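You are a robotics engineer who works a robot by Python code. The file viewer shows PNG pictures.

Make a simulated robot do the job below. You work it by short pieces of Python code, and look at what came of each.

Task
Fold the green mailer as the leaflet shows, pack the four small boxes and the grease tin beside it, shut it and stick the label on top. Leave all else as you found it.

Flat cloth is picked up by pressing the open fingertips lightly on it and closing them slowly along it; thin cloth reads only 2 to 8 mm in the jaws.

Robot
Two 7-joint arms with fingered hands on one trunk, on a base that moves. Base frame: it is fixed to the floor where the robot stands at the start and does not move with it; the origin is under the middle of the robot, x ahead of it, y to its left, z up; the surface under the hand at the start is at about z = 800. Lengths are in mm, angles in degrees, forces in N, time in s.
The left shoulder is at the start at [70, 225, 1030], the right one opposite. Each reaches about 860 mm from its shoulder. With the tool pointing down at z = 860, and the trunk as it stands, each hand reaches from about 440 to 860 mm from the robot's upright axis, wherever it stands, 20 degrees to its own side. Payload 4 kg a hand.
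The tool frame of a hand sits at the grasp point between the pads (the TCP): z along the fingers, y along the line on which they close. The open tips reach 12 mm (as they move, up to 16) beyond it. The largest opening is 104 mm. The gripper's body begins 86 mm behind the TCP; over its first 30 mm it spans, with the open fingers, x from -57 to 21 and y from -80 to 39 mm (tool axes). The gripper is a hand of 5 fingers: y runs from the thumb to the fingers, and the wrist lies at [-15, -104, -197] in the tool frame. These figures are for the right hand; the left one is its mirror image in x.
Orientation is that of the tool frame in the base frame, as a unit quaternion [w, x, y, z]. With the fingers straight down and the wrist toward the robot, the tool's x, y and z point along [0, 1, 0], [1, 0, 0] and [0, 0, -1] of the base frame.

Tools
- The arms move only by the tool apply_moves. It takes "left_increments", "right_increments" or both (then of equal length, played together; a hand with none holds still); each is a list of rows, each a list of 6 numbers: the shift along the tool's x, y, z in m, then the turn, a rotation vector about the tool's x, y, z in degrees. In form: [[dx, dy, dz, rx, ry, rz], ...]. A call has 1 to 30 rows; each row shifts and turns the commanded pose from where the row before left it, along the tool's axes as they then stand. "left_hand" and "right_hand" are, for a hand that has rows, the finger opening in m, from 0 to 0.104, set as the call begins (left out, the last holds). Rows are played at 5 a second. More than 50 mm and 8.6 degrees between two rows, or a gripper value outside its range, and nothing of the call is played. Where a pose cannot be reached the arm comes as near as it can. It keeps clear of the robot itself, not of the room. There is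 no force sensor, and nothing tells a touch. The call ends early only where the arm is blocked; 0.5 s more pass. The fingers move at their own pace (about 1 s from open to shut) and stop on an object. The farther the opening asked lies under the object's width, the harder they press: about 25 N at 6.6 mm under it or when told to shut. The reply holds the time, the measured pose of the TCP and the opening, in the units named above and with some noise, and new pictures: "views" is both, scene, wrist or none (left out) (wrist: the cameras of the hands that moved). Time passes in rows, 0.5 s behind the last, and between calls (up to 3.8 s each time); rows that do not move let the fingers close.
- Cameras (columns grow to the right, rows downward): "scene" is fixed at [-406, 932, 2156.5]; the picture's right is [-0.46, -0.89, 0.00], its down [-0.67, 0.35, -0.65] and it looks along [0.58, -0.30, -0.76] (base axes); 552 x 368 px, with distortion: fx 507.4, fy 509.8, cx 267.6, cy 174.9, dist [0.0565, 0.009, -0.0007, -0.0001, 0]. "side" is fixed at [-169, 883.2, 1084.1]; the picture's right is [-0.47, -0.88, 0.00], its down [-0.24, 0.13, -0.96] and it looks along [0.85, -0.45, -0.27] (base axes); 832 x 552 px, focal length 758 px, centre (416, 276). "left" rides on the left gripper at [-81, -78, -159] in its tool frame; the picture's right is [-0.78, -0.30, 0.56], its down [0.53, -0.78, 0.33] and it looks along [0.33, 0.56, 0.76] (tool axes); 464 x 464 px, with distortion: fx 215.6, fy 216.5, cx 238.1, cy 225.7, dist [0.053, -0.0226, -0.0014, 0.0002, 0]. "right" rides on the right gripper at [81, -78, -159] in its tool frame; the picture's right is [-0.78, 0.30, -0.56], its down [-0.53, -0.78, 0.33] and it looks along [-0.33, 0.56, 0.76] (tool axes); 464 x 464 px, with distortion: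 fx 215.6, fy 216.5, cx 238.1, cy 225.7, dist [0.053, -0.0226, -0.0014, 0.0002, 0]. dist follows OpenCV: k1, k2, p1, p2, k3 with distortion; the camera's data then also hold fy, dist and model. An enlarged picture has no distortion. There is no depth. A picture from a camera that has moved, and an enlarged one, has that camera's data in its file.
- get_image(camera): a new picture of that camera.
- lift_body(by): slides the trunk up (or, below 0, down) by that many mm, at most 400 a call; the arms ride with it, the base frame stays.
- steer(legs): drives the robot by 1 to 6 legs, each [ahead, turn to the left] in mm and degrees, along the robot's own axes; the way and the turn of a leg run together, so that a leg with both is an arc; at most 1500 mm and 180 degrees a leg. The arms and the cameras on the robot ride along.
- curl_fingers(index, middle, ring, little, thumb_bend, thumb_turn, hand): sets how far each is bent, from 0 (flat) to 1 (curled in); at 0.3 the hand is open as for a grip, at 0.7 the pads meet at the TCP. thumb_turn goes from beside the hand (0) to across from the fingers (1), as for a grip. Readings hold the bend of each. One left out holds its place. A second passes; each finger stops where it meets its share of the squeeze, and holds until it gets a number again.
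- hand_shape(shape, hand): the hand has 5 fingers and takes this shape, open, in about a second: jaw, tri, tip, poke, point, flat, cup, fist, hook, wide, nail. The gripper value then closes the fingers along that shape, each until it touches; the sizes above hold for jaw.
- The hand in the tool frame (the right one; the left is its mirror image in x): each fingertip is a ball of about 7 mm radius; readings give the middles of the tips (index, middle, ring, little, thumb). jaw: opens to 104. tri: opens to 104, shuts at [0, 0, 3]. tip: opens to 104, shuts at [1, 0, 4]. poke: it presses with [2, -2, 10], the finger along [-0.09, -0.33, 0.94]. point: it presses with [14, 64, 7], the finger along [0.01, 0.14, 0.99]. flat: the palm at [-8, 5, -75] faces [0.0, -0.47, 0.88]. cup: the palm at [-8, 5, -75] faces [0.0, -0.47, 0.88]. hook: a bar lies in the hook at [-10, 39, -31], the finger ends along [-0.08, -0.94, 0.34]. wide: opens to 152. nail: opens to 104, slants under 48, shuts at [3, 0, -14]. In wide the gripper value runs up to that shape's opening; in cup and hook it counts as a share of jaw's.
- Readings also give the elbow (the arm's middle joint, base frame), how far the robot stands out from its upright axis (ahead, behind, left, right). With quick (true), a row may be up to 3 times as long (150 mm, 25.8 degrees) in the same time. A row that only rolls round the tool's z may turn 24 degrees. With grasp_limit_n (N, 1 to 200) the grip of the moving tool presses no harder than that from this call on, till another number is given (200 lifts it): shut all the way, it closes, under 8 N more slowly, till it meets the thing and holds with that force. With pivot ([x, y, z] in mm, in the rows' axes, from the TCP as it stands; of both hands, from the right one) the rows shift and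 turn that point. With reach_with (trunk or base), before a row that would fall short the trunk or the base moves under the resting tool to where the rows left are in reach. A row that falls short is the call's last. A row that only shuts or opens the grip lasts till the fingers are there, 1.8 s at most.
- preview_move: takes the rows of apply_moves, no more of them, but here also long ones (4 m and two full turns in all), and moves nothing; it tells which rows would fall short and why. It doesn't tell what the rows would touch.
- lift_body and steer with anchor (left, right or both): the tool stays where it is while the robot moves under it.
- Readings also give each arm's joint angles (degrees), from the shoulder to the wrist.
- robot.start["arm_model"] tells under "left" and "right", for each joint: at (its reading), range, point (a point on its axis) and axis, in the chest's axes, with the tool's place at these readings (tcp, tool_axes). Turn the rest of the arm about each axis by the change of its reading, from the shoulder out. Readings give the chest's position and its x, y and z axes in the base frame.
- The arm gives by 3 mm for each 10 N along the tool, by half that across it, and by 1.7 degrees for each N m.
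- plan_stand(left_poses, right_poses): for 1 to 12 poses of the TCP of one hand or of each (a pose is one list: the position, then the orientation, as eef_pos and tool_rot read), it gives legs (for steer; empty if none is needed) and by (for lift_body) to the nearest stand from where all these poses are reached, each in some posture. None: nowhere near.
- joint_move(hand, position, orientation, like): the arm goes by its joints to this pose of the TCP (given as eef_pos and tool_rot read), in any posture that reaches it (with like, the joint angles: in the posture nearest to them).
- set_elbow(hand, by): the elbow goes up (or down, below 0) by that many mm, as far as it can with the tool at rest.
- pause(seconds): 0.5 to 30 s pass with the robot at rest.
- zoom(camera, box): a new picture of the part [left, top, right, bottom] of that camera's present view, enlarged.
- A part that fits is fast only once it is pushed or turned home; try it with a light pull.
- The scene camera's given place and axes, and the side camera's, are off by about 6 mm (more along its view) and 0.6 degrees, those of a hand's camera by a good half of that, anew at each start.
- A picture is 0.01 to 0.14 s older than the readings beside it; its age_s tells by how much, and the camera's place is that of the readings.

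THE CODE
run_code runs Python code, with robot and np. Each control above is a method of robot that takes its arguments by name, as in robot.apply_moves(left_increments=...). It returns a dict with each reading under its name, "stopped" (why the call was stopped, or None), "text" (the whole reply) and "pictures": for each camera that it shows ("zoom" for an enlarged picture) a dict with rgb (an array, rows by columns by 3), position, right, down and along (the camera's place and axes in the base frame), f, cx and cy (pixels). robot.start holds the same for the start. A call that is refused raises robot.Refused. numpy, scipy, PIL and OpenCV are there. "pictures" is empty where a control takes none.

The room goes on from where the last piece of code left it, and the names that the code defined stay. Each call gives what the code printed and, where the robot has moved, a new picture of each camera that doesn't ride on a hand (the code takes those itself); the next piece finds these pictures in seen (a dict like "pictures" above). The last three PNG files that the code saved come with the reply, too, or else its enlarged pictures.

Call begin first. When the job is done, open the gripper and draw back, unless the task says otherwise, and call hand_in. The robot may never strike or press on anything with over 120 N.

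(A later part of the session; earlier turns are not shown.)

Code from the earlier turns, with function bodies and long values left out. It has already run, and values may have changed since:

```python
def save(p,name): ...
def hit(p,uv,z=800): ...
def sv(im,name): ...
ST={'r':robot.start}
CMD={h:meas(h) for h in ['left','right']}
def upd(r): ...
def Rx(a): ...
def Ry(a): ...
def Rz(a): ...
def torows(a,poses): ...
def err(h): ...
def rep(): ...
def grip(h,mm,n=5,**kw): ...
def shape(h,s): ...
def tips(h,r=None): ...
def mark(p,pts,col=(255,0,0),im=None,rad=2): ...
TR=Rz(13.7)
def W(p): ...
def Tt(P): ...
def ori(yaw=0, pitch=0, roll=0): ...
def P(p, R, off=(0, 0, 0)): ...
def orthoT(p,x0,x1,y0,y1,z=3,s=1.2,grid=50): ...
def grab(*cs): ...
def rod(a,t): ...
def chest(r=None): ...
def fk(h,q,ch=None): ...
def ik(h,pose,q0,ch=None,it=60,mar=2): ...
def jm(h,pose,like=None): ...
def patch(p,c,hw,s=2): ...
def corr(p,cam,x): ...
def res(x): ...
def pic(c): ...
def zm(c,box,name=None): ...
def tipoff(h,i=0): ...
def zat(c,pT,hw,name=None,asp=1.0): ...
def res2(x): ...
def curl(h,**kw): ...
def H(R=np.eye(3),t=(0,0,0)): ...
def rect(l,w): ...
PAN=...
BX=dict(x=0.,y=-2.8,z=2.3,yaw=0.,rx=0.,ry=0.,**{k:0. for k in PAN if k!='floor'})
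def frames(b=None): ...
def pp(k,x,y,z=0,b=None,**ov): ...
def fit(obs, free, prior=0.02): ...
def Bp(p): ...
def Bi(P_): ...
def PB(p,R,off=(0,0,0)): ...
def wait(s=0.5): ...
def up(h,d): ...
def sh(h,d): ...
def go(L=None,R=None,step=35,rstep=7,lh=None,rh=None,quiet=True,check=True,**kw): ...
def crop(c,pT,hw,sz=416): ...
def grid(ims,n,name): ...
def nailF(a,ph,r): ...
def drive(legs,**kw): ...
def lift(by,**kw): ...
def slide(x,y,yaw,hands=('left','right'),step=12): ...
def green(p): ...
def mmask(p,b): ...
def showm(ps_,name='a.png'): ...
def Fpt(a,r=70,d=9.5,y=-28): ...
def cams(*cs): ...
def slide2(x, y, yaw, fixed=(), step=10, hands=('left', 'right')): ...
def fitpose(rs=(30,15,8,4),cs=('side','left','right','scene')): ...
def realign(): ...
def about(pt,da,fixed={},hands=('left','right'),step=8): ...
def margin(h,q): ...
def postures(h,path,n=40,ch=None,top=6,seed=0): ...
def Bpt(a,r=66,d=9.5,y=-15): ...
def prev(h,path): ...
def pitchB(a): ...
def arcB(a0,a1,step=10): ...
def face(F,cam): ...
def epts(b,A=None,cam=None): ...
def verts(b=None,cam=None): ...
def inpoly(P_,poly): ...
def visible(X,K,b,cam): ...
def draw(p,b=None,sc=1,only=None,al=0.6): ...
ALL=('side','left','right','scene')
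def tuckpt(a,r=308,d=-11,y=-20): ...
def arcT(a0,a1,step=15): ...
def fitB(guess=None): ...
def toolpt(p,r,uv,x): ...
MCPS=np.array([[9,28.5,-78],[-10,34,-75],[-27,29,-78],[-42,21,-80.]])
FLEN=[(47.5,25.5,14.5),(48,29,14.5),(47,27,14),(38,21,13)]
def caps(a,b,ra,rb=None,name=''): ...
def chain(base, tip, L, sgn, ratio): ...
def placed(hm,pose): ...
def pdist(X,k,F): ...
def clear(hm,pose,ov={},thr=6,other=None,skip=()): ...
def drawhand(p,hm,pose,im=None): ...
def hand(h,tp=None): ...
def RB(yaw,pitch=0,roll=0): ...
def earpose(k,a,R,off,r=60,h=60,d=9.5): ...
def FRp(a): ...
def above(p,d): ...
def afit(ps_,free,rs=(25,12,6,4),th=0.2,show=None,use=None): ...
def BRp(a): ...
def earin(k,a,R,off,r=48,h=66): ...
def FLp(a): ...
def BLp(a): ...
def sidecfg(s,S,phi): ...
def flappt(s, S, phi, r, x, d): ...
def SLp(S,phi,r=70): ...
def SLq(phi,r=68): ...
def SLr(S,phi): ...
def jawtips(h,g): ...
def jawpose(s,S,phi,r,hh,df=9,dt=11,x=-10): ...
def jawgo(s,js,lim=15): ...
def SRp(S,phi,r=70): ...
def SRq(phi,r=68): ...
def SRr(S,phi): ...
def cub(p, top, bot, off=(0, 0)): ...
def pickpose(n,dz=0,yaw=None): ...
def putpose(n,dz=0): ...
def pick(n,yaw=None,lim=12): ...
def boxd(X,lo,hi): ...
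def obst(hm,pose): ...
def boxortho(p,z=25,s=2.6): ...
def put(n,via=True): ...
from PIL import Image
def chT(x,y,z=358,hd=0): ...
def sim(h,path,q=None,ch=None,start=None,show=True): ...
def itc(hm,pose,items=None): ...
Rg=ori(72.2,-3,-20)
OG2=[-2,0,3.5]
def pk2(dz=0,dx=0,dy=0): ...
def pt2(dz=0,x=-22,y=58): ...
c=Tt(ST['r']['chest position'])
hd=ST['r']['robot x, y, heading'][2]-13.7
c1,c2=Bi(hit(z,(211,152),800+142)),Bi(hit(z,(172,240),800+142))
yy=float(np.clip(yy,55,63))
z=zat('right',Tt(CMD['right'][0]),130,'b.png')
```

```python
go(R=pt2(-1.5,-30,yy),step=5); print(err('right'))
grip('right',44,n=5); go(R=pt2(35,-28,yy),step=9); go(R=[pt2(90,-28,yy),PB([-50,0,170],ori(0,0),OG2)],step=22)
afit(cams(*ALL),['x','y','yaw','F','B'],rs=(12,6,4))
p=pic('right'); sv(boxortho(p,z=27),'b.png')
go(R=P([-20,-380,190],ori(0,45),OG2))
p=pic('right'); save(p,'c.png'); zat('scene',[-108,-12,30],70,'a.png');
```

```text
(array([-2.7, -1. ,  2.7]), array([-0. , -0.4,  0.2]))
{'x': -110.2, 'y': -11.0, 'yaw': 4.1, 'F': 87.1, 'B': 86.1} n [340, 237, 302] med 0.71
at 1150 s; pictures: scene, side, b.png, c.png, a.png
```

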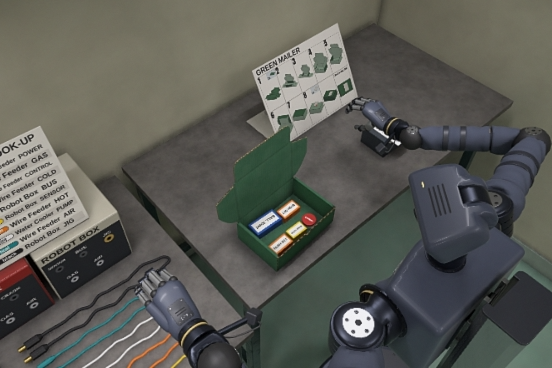

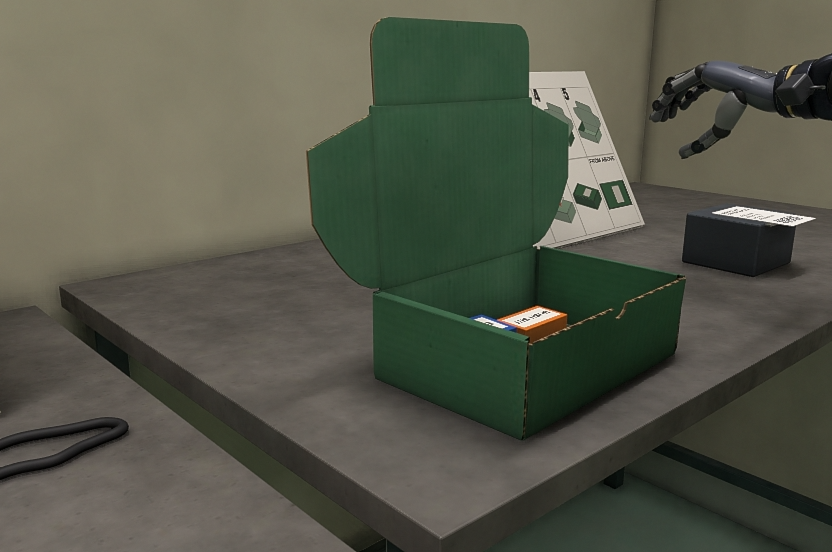

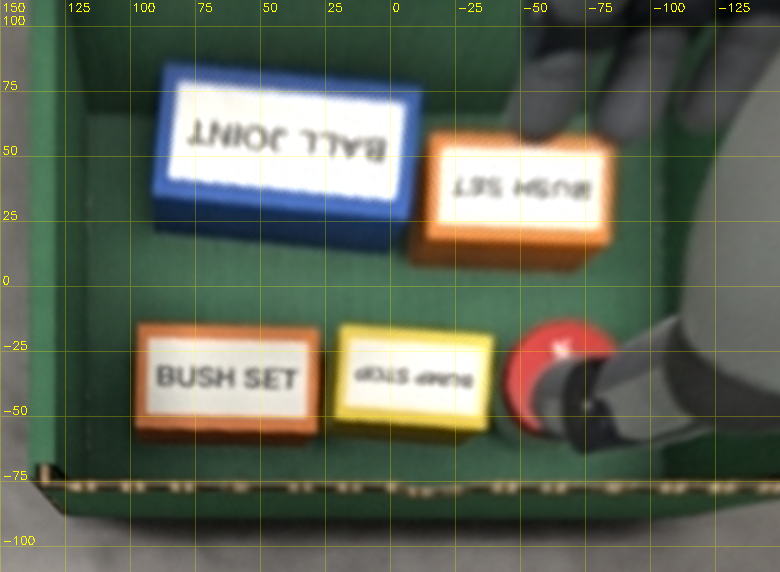

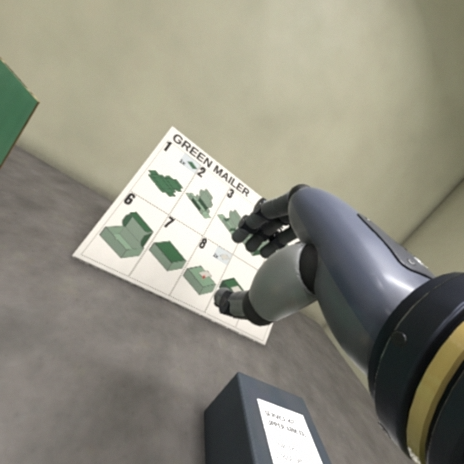

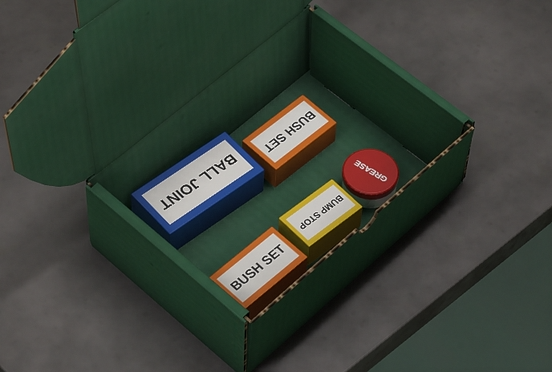

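```python
def rot_im(a,ang,sc=1.6):
    im=Image.fromarray(a); im=im.resize((int(im.width*sc),int(im.height*sc)),Image.LANCZOS); return np.array(im.rotate(ang,Image.BICUBIC))
A=zm('right',[85,195,170,280])['rgb']; B_=zm('right',[140,225,235,320])['rgb']
grid([rot_im(A,25),rot_im(B_,25)],2,'a.png')
for k in ('F','B','lid','T','DL','DR','SL','ML','IL'):
    print(k,PAN[k][0]); print(np.round(PAN[k][1],1)); print(np.round(np.array(PAN[k][2]),1).tolist())
print(MCPS,FLEN)
```

```text
F floor
[[ -1.   -0.    0.  -84.2]
 [  0.   -1.    0.    0. ]
 [  0.    0.    1.    0. ]
 [  0.    0.    0.    1. ]]
[[0.0, -124.5], [82.3, -124.5], [82.3, -10.0], [72.0, 0.0], [82.3, 10.0], [82.3, 124.5], [0.0, 124.5]]
B floor
[[ 1.   0.   0.  84.2]
 [ 0.   1.   0.   0. ]
 [ 0.   0.   1.   0. ]
 [ 0.   0.   0.   1. ]]
[[0.0, -124.5], [81.0, -124.5], [81.0, 124.5], [0.0, 124.5]]
lid B
[[ 1.  0.  0. 81.]
 [ 0.  1.  0.  0.]
 [ 0.  0.  1.  0.]
 [ 0.  0.  0.  1.]]
[[0.0, -117.2], [164.0, -117.2], [164.0, 117.2], [0.0, 117.2]]
T lid
[[  1.   0.   0. 164.]
 [  0.   1.   0.   0.]
 [  0.   0.   1.   0.]
 [  0.   0.   0.   1.]]
[[0.0, -112.2], [62.0, -112.2], [72.0, -108.0], [76.6, -97.0], [76.6, 97.0], [72.0, 108.0], [62.0, 112.2], [0.0, 112.2]]
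DL lid
[[  0.   -1.    0.    0. ]
 [  1.    0.    0.  117.2]
 [  0.    0.    1.    0. ]
 [  0.    0.    0.    1. ]]
[[0, -3], [15, -7], [31, -16], [48, -34], [72, -68], [72, -132], [2, -156], [0, -156]]
DR lid
[[   0.     1.     0.     0. ]
 [  -1.     0.    -0.  -117.2]
 [  -0.     0.     1.     0. ]
 [   0.     0.     0.     1. ]]
[[0, 3], [15, 7], [31, 16], [48, 34], [72, 68], [72, 132], [2, 156], [0, 156]]
SL floor
[[  0.   -1.    0.    0. ]
 [  1.    0.    0.  127.2]
 [  0.    0.    1.    0. ]
 [  0.    0.    0.    1. ]]
[[0.0, -84.3], [81.7, -84.3], [81.7, 84.3], [0.0, 84.3]]
ML SL
[[ 1.   0.   0.  81.7]
 [ 0.   1.   0.   0. ]
 [ 0.   0.   1.   0. ]
 [ 0.   0.   0.   1. ]]
[[0.0, -81.0], [5.5, -81.0], [5.5, 81.0], [0.0, 81.0]]
IL ML
[[1.  0.  0.  5.5]
 [0.  1.  0.  0. ]
 [0.  0.  1.  0. ]
 [0.  0.  0.  1. ]]
[[0.0, -80.0], [80.0, -79.5], [80.0, -59.0], [84.0, -58.0], [84.0, -31.0], [80.0, -30.0], [80.0, 30.0], [84.0, 31.0], [84.0, 58.0], [80.0, 59.0], [80.0, 79.5], [0.0, 80.0]]
[[  9.   28.5 -78. ]
 [-10.   34.  -75. ]
 [-27.   29.  -78. ]
 [-42.   21.  -80. ]] [(47.5, 25.5, 14.5), (48, 29, 14.5), (47, 27, 14), (38, 21, 13)]
at 1150 s; pictures: a.png
```

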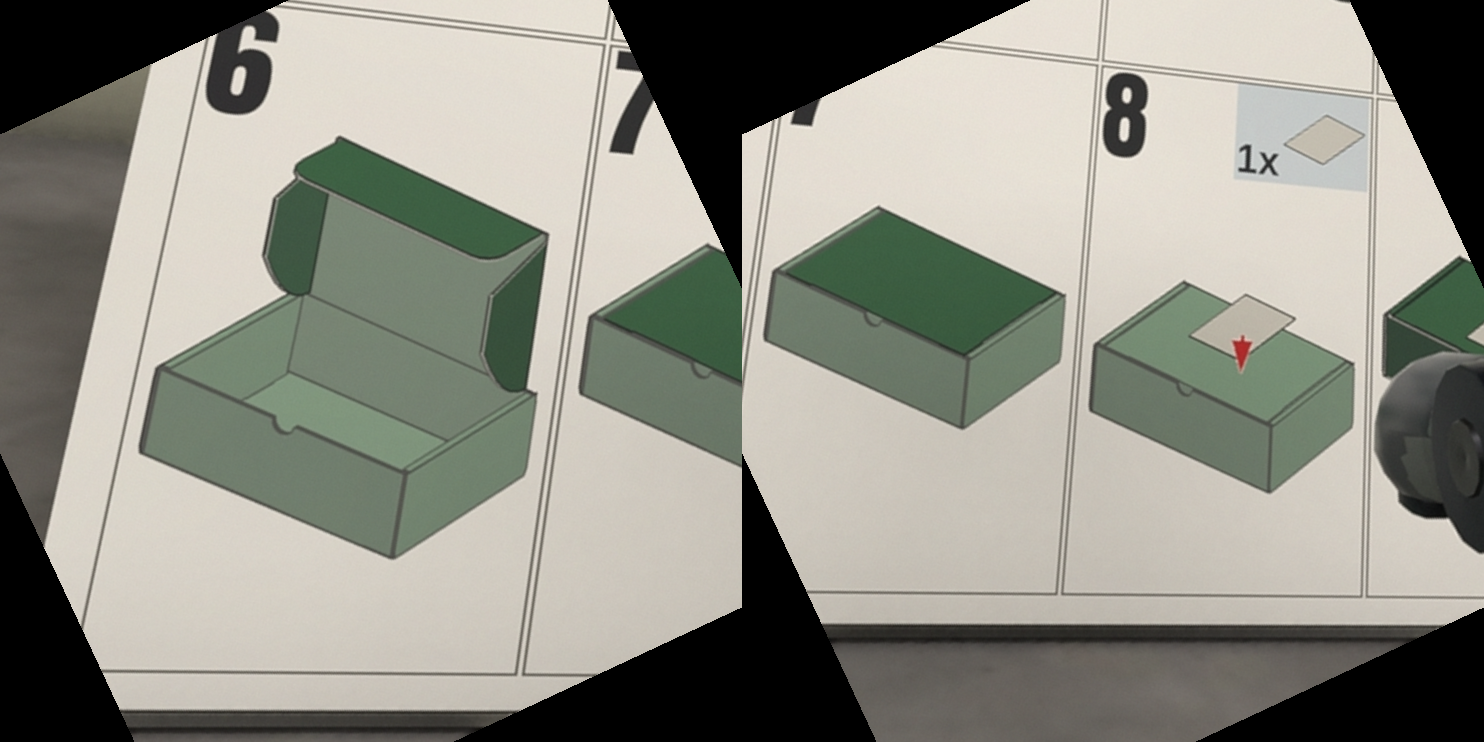

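```python
SG={'left':1,'right':-1}; OTH={'left':'right','right':'left'}; DF={'left':'DL','right':'DR'}
def hside(h,psi,down=0,tw=0):
    s=SG[h]; R0=np.array([[0,0,-s],[0,s,0],[1,0,0.]]).T
    return Rz(s*psi)@Ry(down)@Rx(s*tw)@R0
def holdT(h,dz=0,y=45,roll=20,**ov):
    s=SG[h]; b_=dict(BX,**ov); lean=90-b_['B']-b_['lid']-b_['T']
    p_=pp('T',34+dz,-s*y,0,b=b_); return P(p_,Rz(BX['yaw'])@ori(0,-lean,-s*roll),[0,0,3.5])
PT={'left':np.array([-14,63,0.]),'right':np.array([14,63,0.])}
def dpush(h,a,psi,d=58,sl=100,gap=9,down=15,tw=0):
    s=SG[h]; p_=pp(DF[h],d,-s*sl,-gap,**{DF[h]:a}); return P(p_,Rz(BX['yaw'])@hside(h,psi,down,tw),PT[h])
ptips={'right':np.array([[14,63,0],[-8.1,-3.9,-47.2],[-26,-7.5,-55.3],[-37.3,-9.1,-60.2],[5.5,-3.2,-41.2]])}; ptips['left']=ptips['right']*[-1,1,1]
hmP={h:hand(h,ptips[h]) for h in SG}; hmJ={h:hand(h,jawtips(h,2)) for h in SG}
print(holdT('right')[1].T@TR@Rz(BX['yaw'])@np.array([0,-1,0]), Tt(holdT('right')[0]))
print('hold',clear(hmJ['right'],holdT('right'),thr=3))
for cz in (360,440):
    ch=chT(-628,-2,cz); print(cz)
    postures('right',[holdT('right',70),holdT('right')],n=12,ch=ch,top=2)
    postures('left',[dpush('left',a,ps) for a,ps in [(-12,-80),(30,-70),(75,-55),(122,-45)]],n=12,ch=ch,top=2)
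for a,ps in [(0,-80),(30,-70),(75,-55),(100,-50),(122,-45)]:
    print(a,clear(hmP['left'],dpush('left',a,ps),{'DL':a},thr=10,other=(hmJ['right'],holdT('right'))))
```

```text
[-0.9 -0.  -0.3] [-10.4  40.1 282.5]
hold T:index3:-1 T:little3:2 T:middle3:-1 T:ring3:0 T:thumb3:-0
360
40 j 2 [112.  17. -92.  75.  90. -67.  66.] -> [107.  19. -96.  83.  84. -61.  72.] elbow [-259. -302.  480.] [-253. -315.  452.]
39 j 2 [108.  16. -85.  75.  85. -71.  66.] -> [103.  19. -89.  83.  79. -65.  71.] elbow [-253. -302.  462.] [-248. -316.  431.]
8 j 4 [ 13.  47. -19. 113.  67. -27.  64.] -> [ -8. -11. -24. 131. -30. -50.  92.] elbow [-487.  461.  142.] [-585.  154.   38.]
8 j 4 [  99.   63. -131.  113.  -66.  -24. -128.] -> [  87.   28. -122.  131.   -8. -100. -163.] elbow [-395.  510.  371.] [-259.  362.  336.]
440
42 j 2 [107.  19. -97.  82.  84. -59.  72.] -> [ 102.   19. -101.   86.   76.  -54.   78.] elbow [-252. -314.  530.] [-246. -318.  500.]
41 j 2 [ 96.  18. -82.  82.  73. -70.  69.] -> [ 90.  20. -85.  86.  67. -64.  73.] elbow [-241. -313.  478.] [-241. -321.  444.]
18 j 4 [ 26.  58. -52. 104.  12.  -0. 125.] -> [ -9.   3. -29. 121. -41. -42. 117.] elbow [-463.  494.  276.] [-594.  229.  111.]
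18 j 4 [ 26.  58. -52. 104.  13.  -0. 124.] -> [-10.   2. -28. 121. -41. -41. 116.] elbow [-463.  494.  276.] [-596.  224.  112.]
0 DL:index2:-4 DL:index3:-4
30 DL:index2:1 DL:index3:0
75 DL:index2:8 DL:index3:0
100 DL:index3:0
122 DL:index3:0
at 1150 s; pictures: none, as the robot has not moved
```

```python
go(R=P([-110,-350,300],ori(0,10),OG2),rh=55)
lift(60); shape('left','point')
pre=dpush('left',-14,-85,d=95,down=25)
pathL=[P([-130,400,330],hside('left',-40,30),PT['left']),above(pre,40),pre]
sim('left',pathL+[dpush('left',a,ps,down=25) for a,ps in [(-14,-85),(30,-75),(75,-62),(122,-55)]])
sim('right',[P([-60,-120,400],ori(0,0,10),OG2),holdT('right',75),holdT('right')])
print(np.array(ST['r']['left_fingertips']))
```

```text
left [ 100.  110. -103.  142.   33.  -40.  129.] e 0.3 mar 2 elb [-653.  539.  404.] wr [-380.  391.  404.]
left [ 72.  71. -95. 105. -13.   4. 164.] e 0.3 mar 6 elb [-437.  525.  385.] wr [-193.  367.  276.]
left [ 56.  68. -82. 101. -12.   5. 158.] e 0.0 mar 11 elb [-439.  519.  349.] wr [-193.  367.  236.]
left [ 59.  66. -85. 105. -13.  -1. 158.] e 0.0 mar 14 elb [-425.  513.  347.] wr [-199.  330.  237.]
left [ 48.  69. -79. 120. -16. -23. 160.] e 0.1 mar 12 elb [-453.  521.  338.] wr [-268.  291.  240.]
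left [ 44.  59. -80. 131. -18. -54. 159.] e 0.1 mar 12 elb [-426.  493.  294.] wr [-321.  205.  242.]
left [ 44.  44. -81. 129. -19. -73. 156.] e 0.0 mar 14 elb [-382.  434.  246.] wr [-325.  128.  242.]
right [101.  38. -75. 100.  74. -85.  64.] e 0.0 mar 26 elb [-305. -421.  484.] wr [-164. -168.  595.]
right [ 95.  16. -76.  78.  72. -73.  66.] e 0.0 mar 32 elb [-247. -302.  459.] wr [-91. -48. 544.]
right [ 88.  18. -80.  83.  66. -68.  70.] e 0.0 mar 40 elb [-248. -314.  420.] wr [-96. -48. 469.]
[[-14.8  68.3  -3. ]
 [  9.2  -7.6 -52.6]
 [ 25.2  -9.7 -56.2]
 [ 37.2 -10.5 -61.8]
 [-18.3  32.4 -26.7]]
at 1154 s; pictures: scene, side
```

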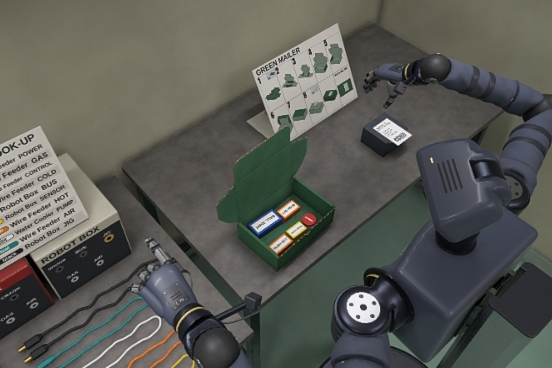

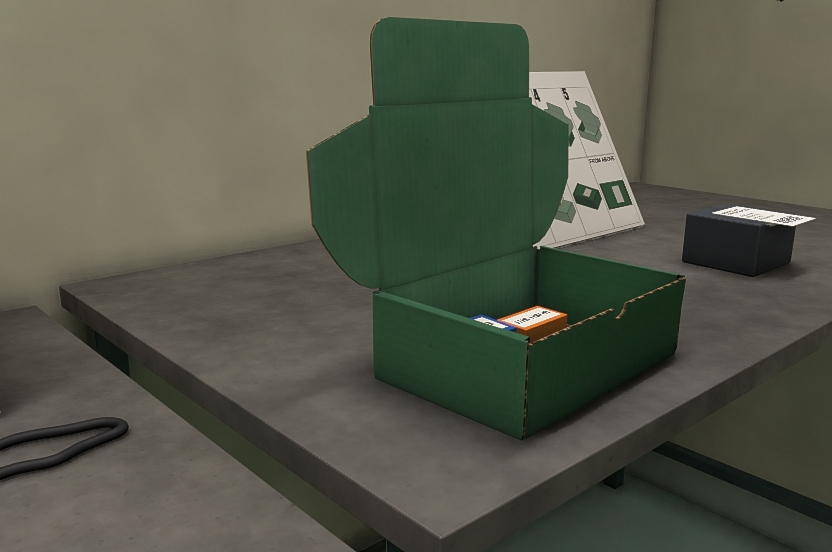

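```python
wait(1.5); t_=np.array(ST['r']['left_fingertips']); print(t_)
ptips={'left':t_,'right':t_*[-1,1,1]}; hmP={h:hand(h,ptips[h]) for h in SG}
kw=dict(down=35,tw=22)
pre=dpush('left',-14,-80,d=95,**kw)
pathL=[P([-100,420,330],hside('left',-40,35,40),PT['left']),above(pre,40),pre]
ARC=[(-14,-80),(30,-72),(75,-62),(122,-55)]
sim('left',pathL+[dpush('left',a,ps,**kw) for a,ps in ARC])
for a,ps in [(0,-80),(30,-72),(75,-62),(100,-58),(122,-55)]:
    print(a,clear(hmP['left'],dpush('left',a,ps,**kw),{'DL':a},thr=12,other=(hmJ['right'],holdT('right'))))
go(L=pathL,R=[P([-60,-120,400],ori(0,0,10),OG2),holdT('right',75),holdT('right',75)],quiet=False)
afit(cams(*ALL),['x','y','yaw','F','B'],rs=(8,4),show='a.png')
```

```text
[[-14.3  63.5   0.3]
 [  8.9  -6.7 -57.3]
 [ 25.6 -10.5 -62.9]
 [ 36.9  -8.8 -67. ]
 [-18.3  29.5 -27.3]]
left [ 110.  112. -122.  121.   68.   -1.   49.] e 0.3 mar 13 elb [-655.  535.  378.] wr [-351.  488.  337.]
left [ 107.   61. -145.  102.   83.   25.   58.] e 0.3 mar 2 elb [-390.  502.  460.] wr [-189.  376.  259.]
left [ 100.   58. -144.   97.   85.   30.   56.] e 0.0 mar 3 elb [-372.  493.  441.] wr [-189.  376.  219.]
left [  97.   56. -140.  102.   96.   28.   43.] e 0.0 mar 5 elb [-364.  487.  435.] wr [-196.  340.  220.]
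left [  97.   61. -141.  116.  124.   36.   13.] e 0.1 mar 6 elb [-386.  502.  432.] wr [-262.  309.  223.]
left [  93.   52. -141.  127.  145.   60.   -3.] e 0.2 mar 5 elb [-347.  473.  423.] wr [-313.  236.  225.]
left [  88.   39. -133.  128.  158.   77.   -7.] e 0.0 mar 6 elb [-294.  415.  401.] wr [-321.  160.  225.]
0 DL:index1:9 DL:index2:-6 DL:index3:-4
30 DL:index2:1 DL:index3:1
75 DL:index2:7 DL:index3:0
100 DL:index2:10 DL:index3:-0
122 DL:index2:11 DL:index3:-0
left pos [383.3 694.6 948.8] err [ 1.1  1.2 -0.6] rot [-0.2 -0.1  0. ] gap 0.0 elb [-25.0, 904.3, 1203.9] q [88.1, 64.3, -124.8, 97.9, 73.1, 20.5, 60.8]
right pos [ 472.6  538.4 1156.6] err [ 2.4  0.3 -0.8] rot [-0.4  0.5 -0.1] gap 54.1 elb [316.6, 148.7, 1262.7] q [97.2, 15.7, -78.4, 77.1, 74.5, -72.6, 65.7]
{'x': -109.9, 'y': -10.6, 'yaw': 4.3, 'F': 87.2, 'B': 86.4} n [356, 162, 197, 343] med 0.7
at 1160 s; pictures: scene, side, a.png
```

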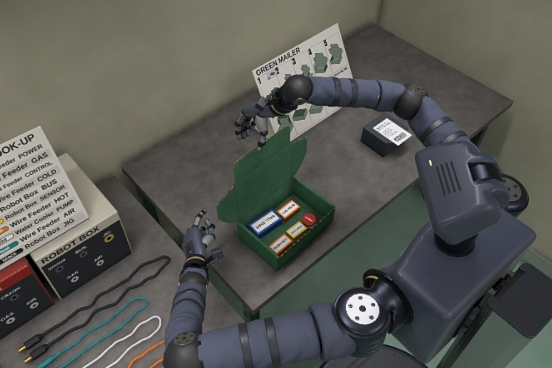

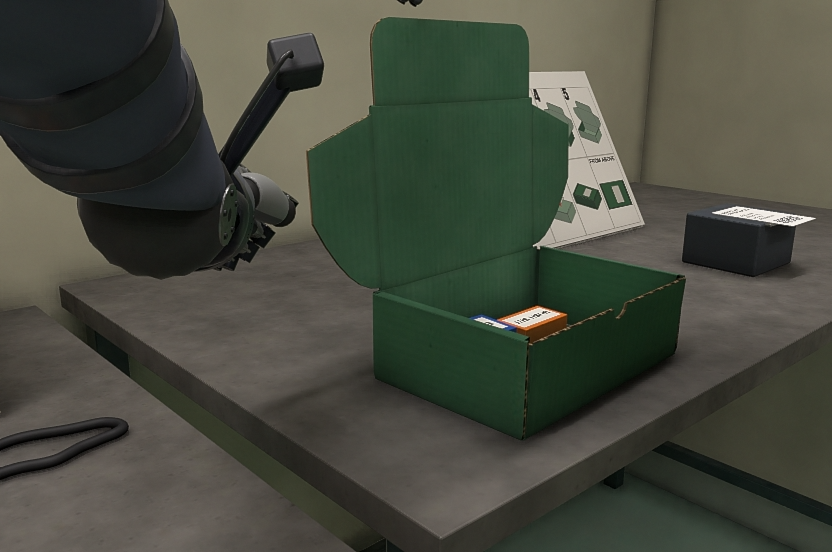

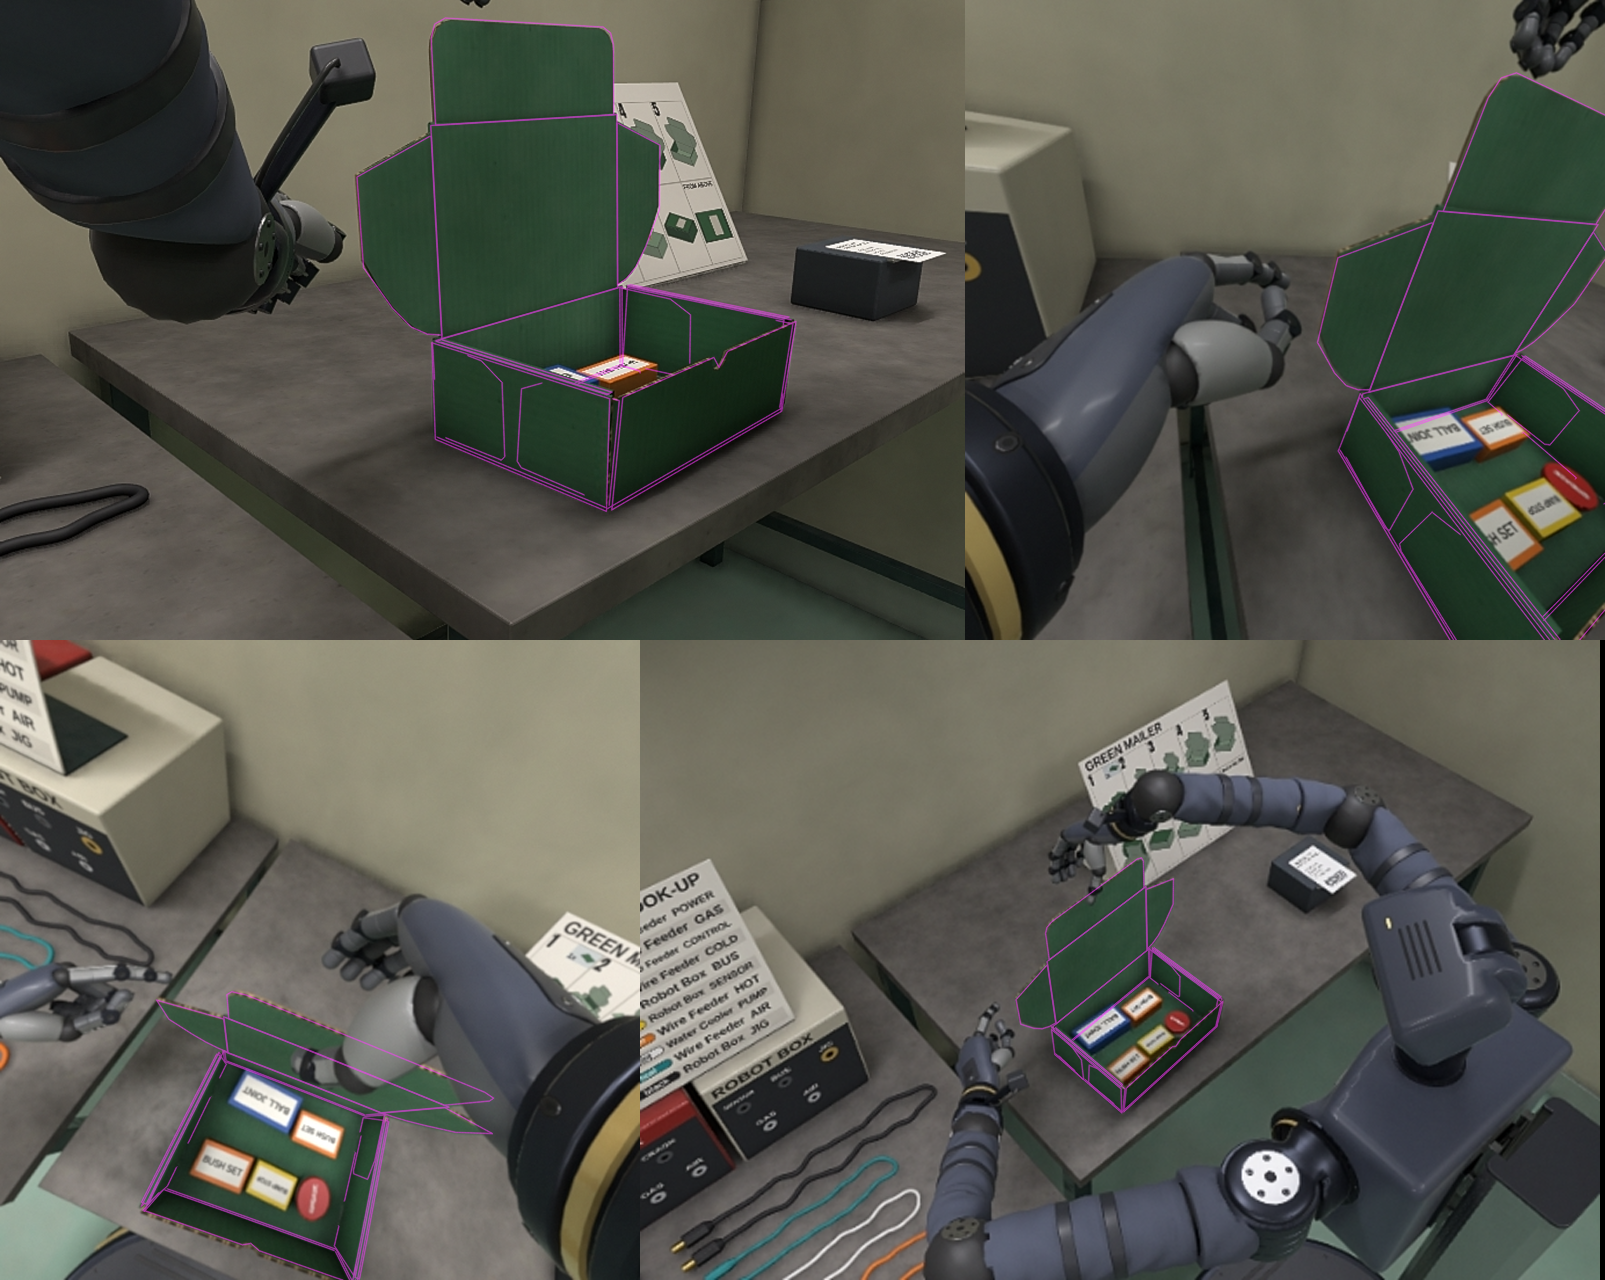

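```python
def psi_of(a): return float(np.interp(a,[-14,30,75,122],[-80,-72,-62,-55]))
def darc(h,a0,a1,st=8,d=56): return [dpush(h,a,psi_of(a),d=d,**kw) for a in np.linspace(a0,a1,max(2,int(abs(a1-a0)/st)+1))]
prev('left',[dpush('left',-18,-80,d=56,**kw)]+darc('left',-18,122,st=20))
go(R=holdT('right'),step=15); grip('right',14,n=4); r=grip('right',0,n=5,grasp_limit_n=25); print(r['right_finger_gap'],r['right_fingertips'],err('right'))
go(L=[dpush('left',-20,-80,d=95,**kw),dpush('left',-20,-80,d=56,**kw)],step=20)
go(L=darc('left',-20,50))
BX['DL']=52; afit(cams(*ALL),['x','y','yaw','B','lid','T','DL'],rs=(12,6,4),show='a.png'); rep()
```

```text
9 every row is in reach
0.0 [[5.4, 3.5, 4.1], [-11.1, 4.8, 3.4], [-28.7, 4.8, 0.9], [-43.5, 3.5, -11.9], [0.1, -8.1, 2.8]] (array([ 0.5, -1.2, -0.8]), array([-0.1,  0.3,  0.5]))
{'x': -113.1, 'y': -10.9, 'yaw': 4.0, 'B': 84.9, 'lid': 1.2, 'T': 0.7, 'DL': 42.3} n [303, 261, 150, 279] med 0.83
left pos [336.  617.8 953.3] err [ 3.1  2.3 -0.6] rot [-0.2 -0.1  0.2] gap 96.0 elb [-28.4, 903.6, 1193.6] q [84.2, 65.0, -125.1, 122.6, 138.7, 38.9, -6.8]
right pos [ 466.2  537.4 1082. ] err [ 1.9  0.5 -0.6] rot [-0.2  0.3  0.5] gap 0.0 elb [321.7, 137.5, 1221.5] q [89.8, 18.0, -81.0, 82.6, 67.8, -67.2, 69.1]
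at 1169 s; pictures: scene, side, a.png
```

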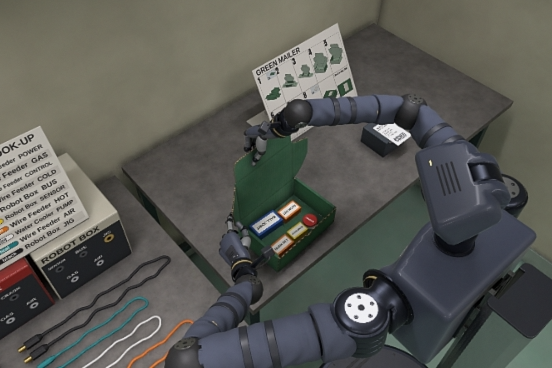

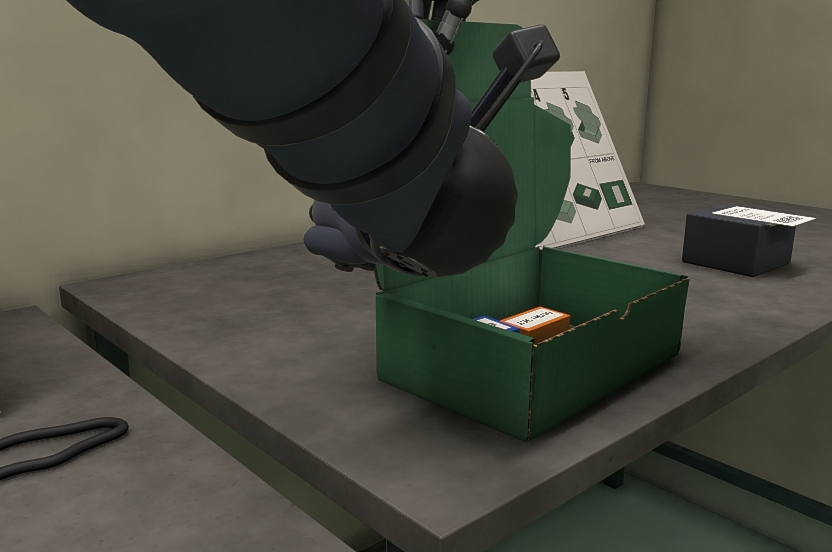

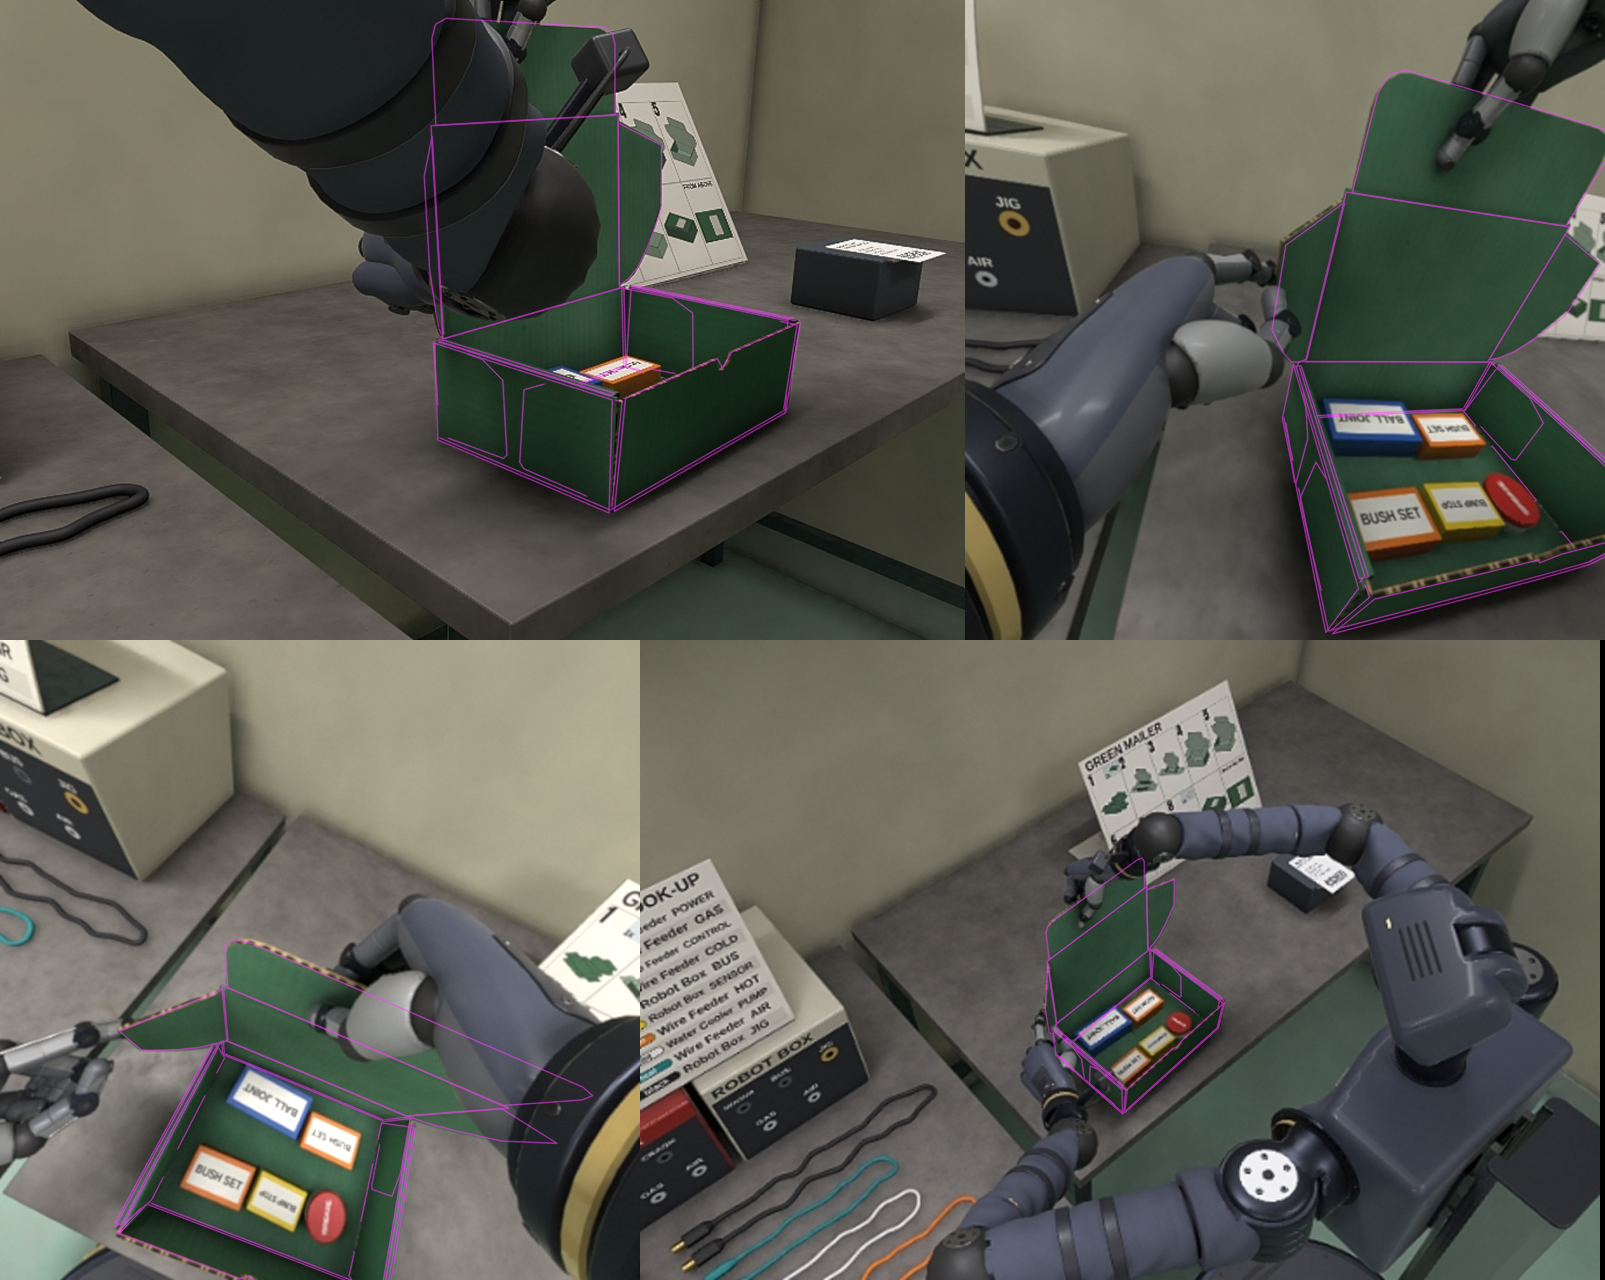

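```python
go(L=darc('left',56,124,d=53))
BX['DL']=118; pz=cams('left','right','scene'); afit(pz,['x','y','yaw','B','lid','T','DL'],rs=(12,6,4),show='a.png'); rep(); print(ST['r']['left_fingertips'][0])
```

```text
{'x': -113.9, 'y': -11.9, 'yaw': 3.6, 'B': 85.5, 'lid': 0.2, 'T': 0.8, 'DL': 124.0} n [214, 98, 312] med 0.55
left pos [348.2 540.7 953.6] err [ 1.2  2.1 -1.1] rot [-0.1 -0.1  0.2] gap 0.4 elb [72.3, 848.9, 1164.4] q [79.1, 44.7, -121.8, 127.3, 157.1, 72.4, -16.0]
right pos [ 467.1  536.4 1082.2] err [ 2.8 -0.5 -0.4] rot [-0.2  0.3  0.4] gap 0.0 elb [316.8, 134.3, 1221.9] q [89.9, 18.1, -80.9, 82.5, 67.8, -67.3, 68.9]
[-13.6, 62.0, 1.6]
at 1171 s; pictures: scene, side, a.png
```

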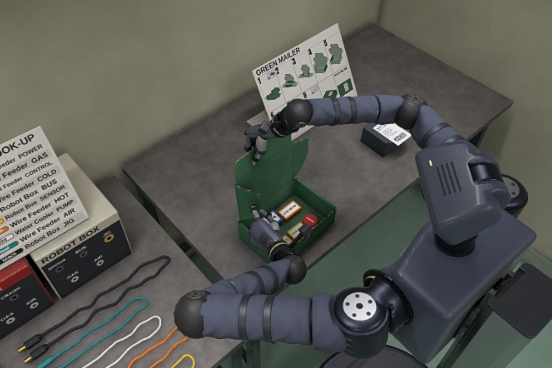

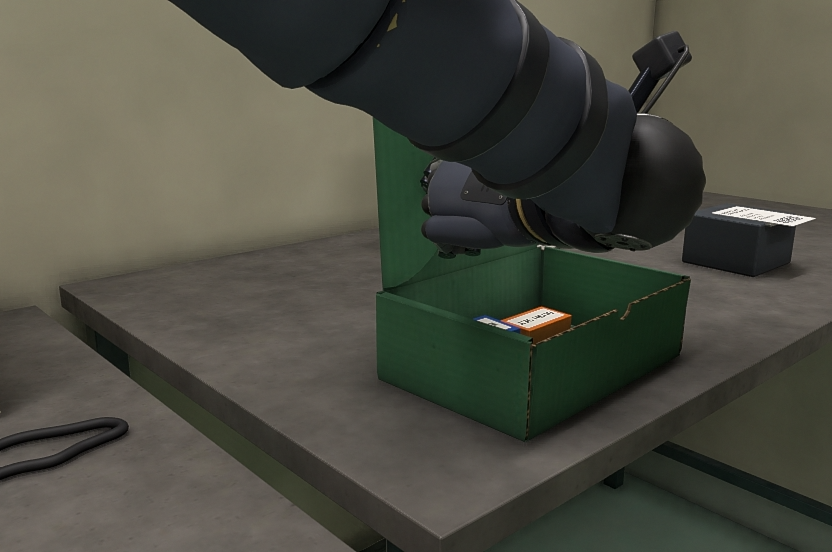

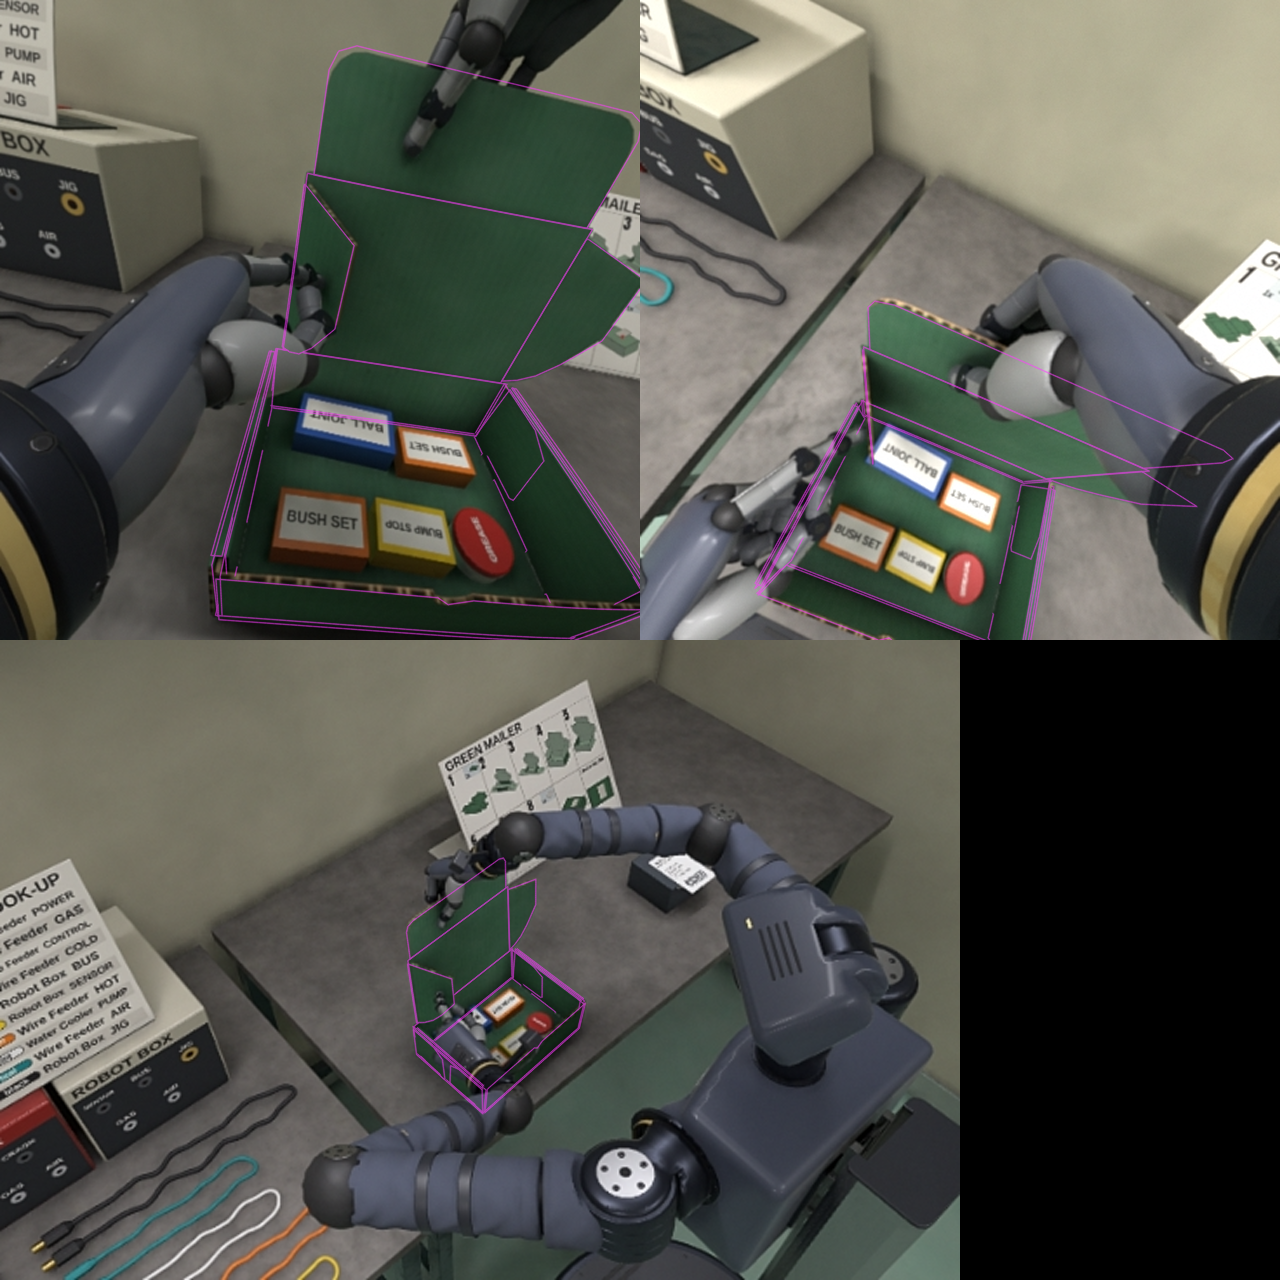

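```python
wait(1.0)
go(L=darc('left',116,60,d=53)); wait(1)
BX['DL']=88; pz=cams('left','right','scene'); afit(pz,['x','y','yaw','B','lid','T','DL'],rs=(14,6,4),show='a.png')
```

```text
{'x': -118.0, 'y': -7.5, 'yaw': 1.8, 'B': 85.0, 'lid': 0.4, 'T': -0.5, 'DL': 86.0} n [291, 114, 303] med 0.56
at 1176 s; pictures: scene, side, a.png
```

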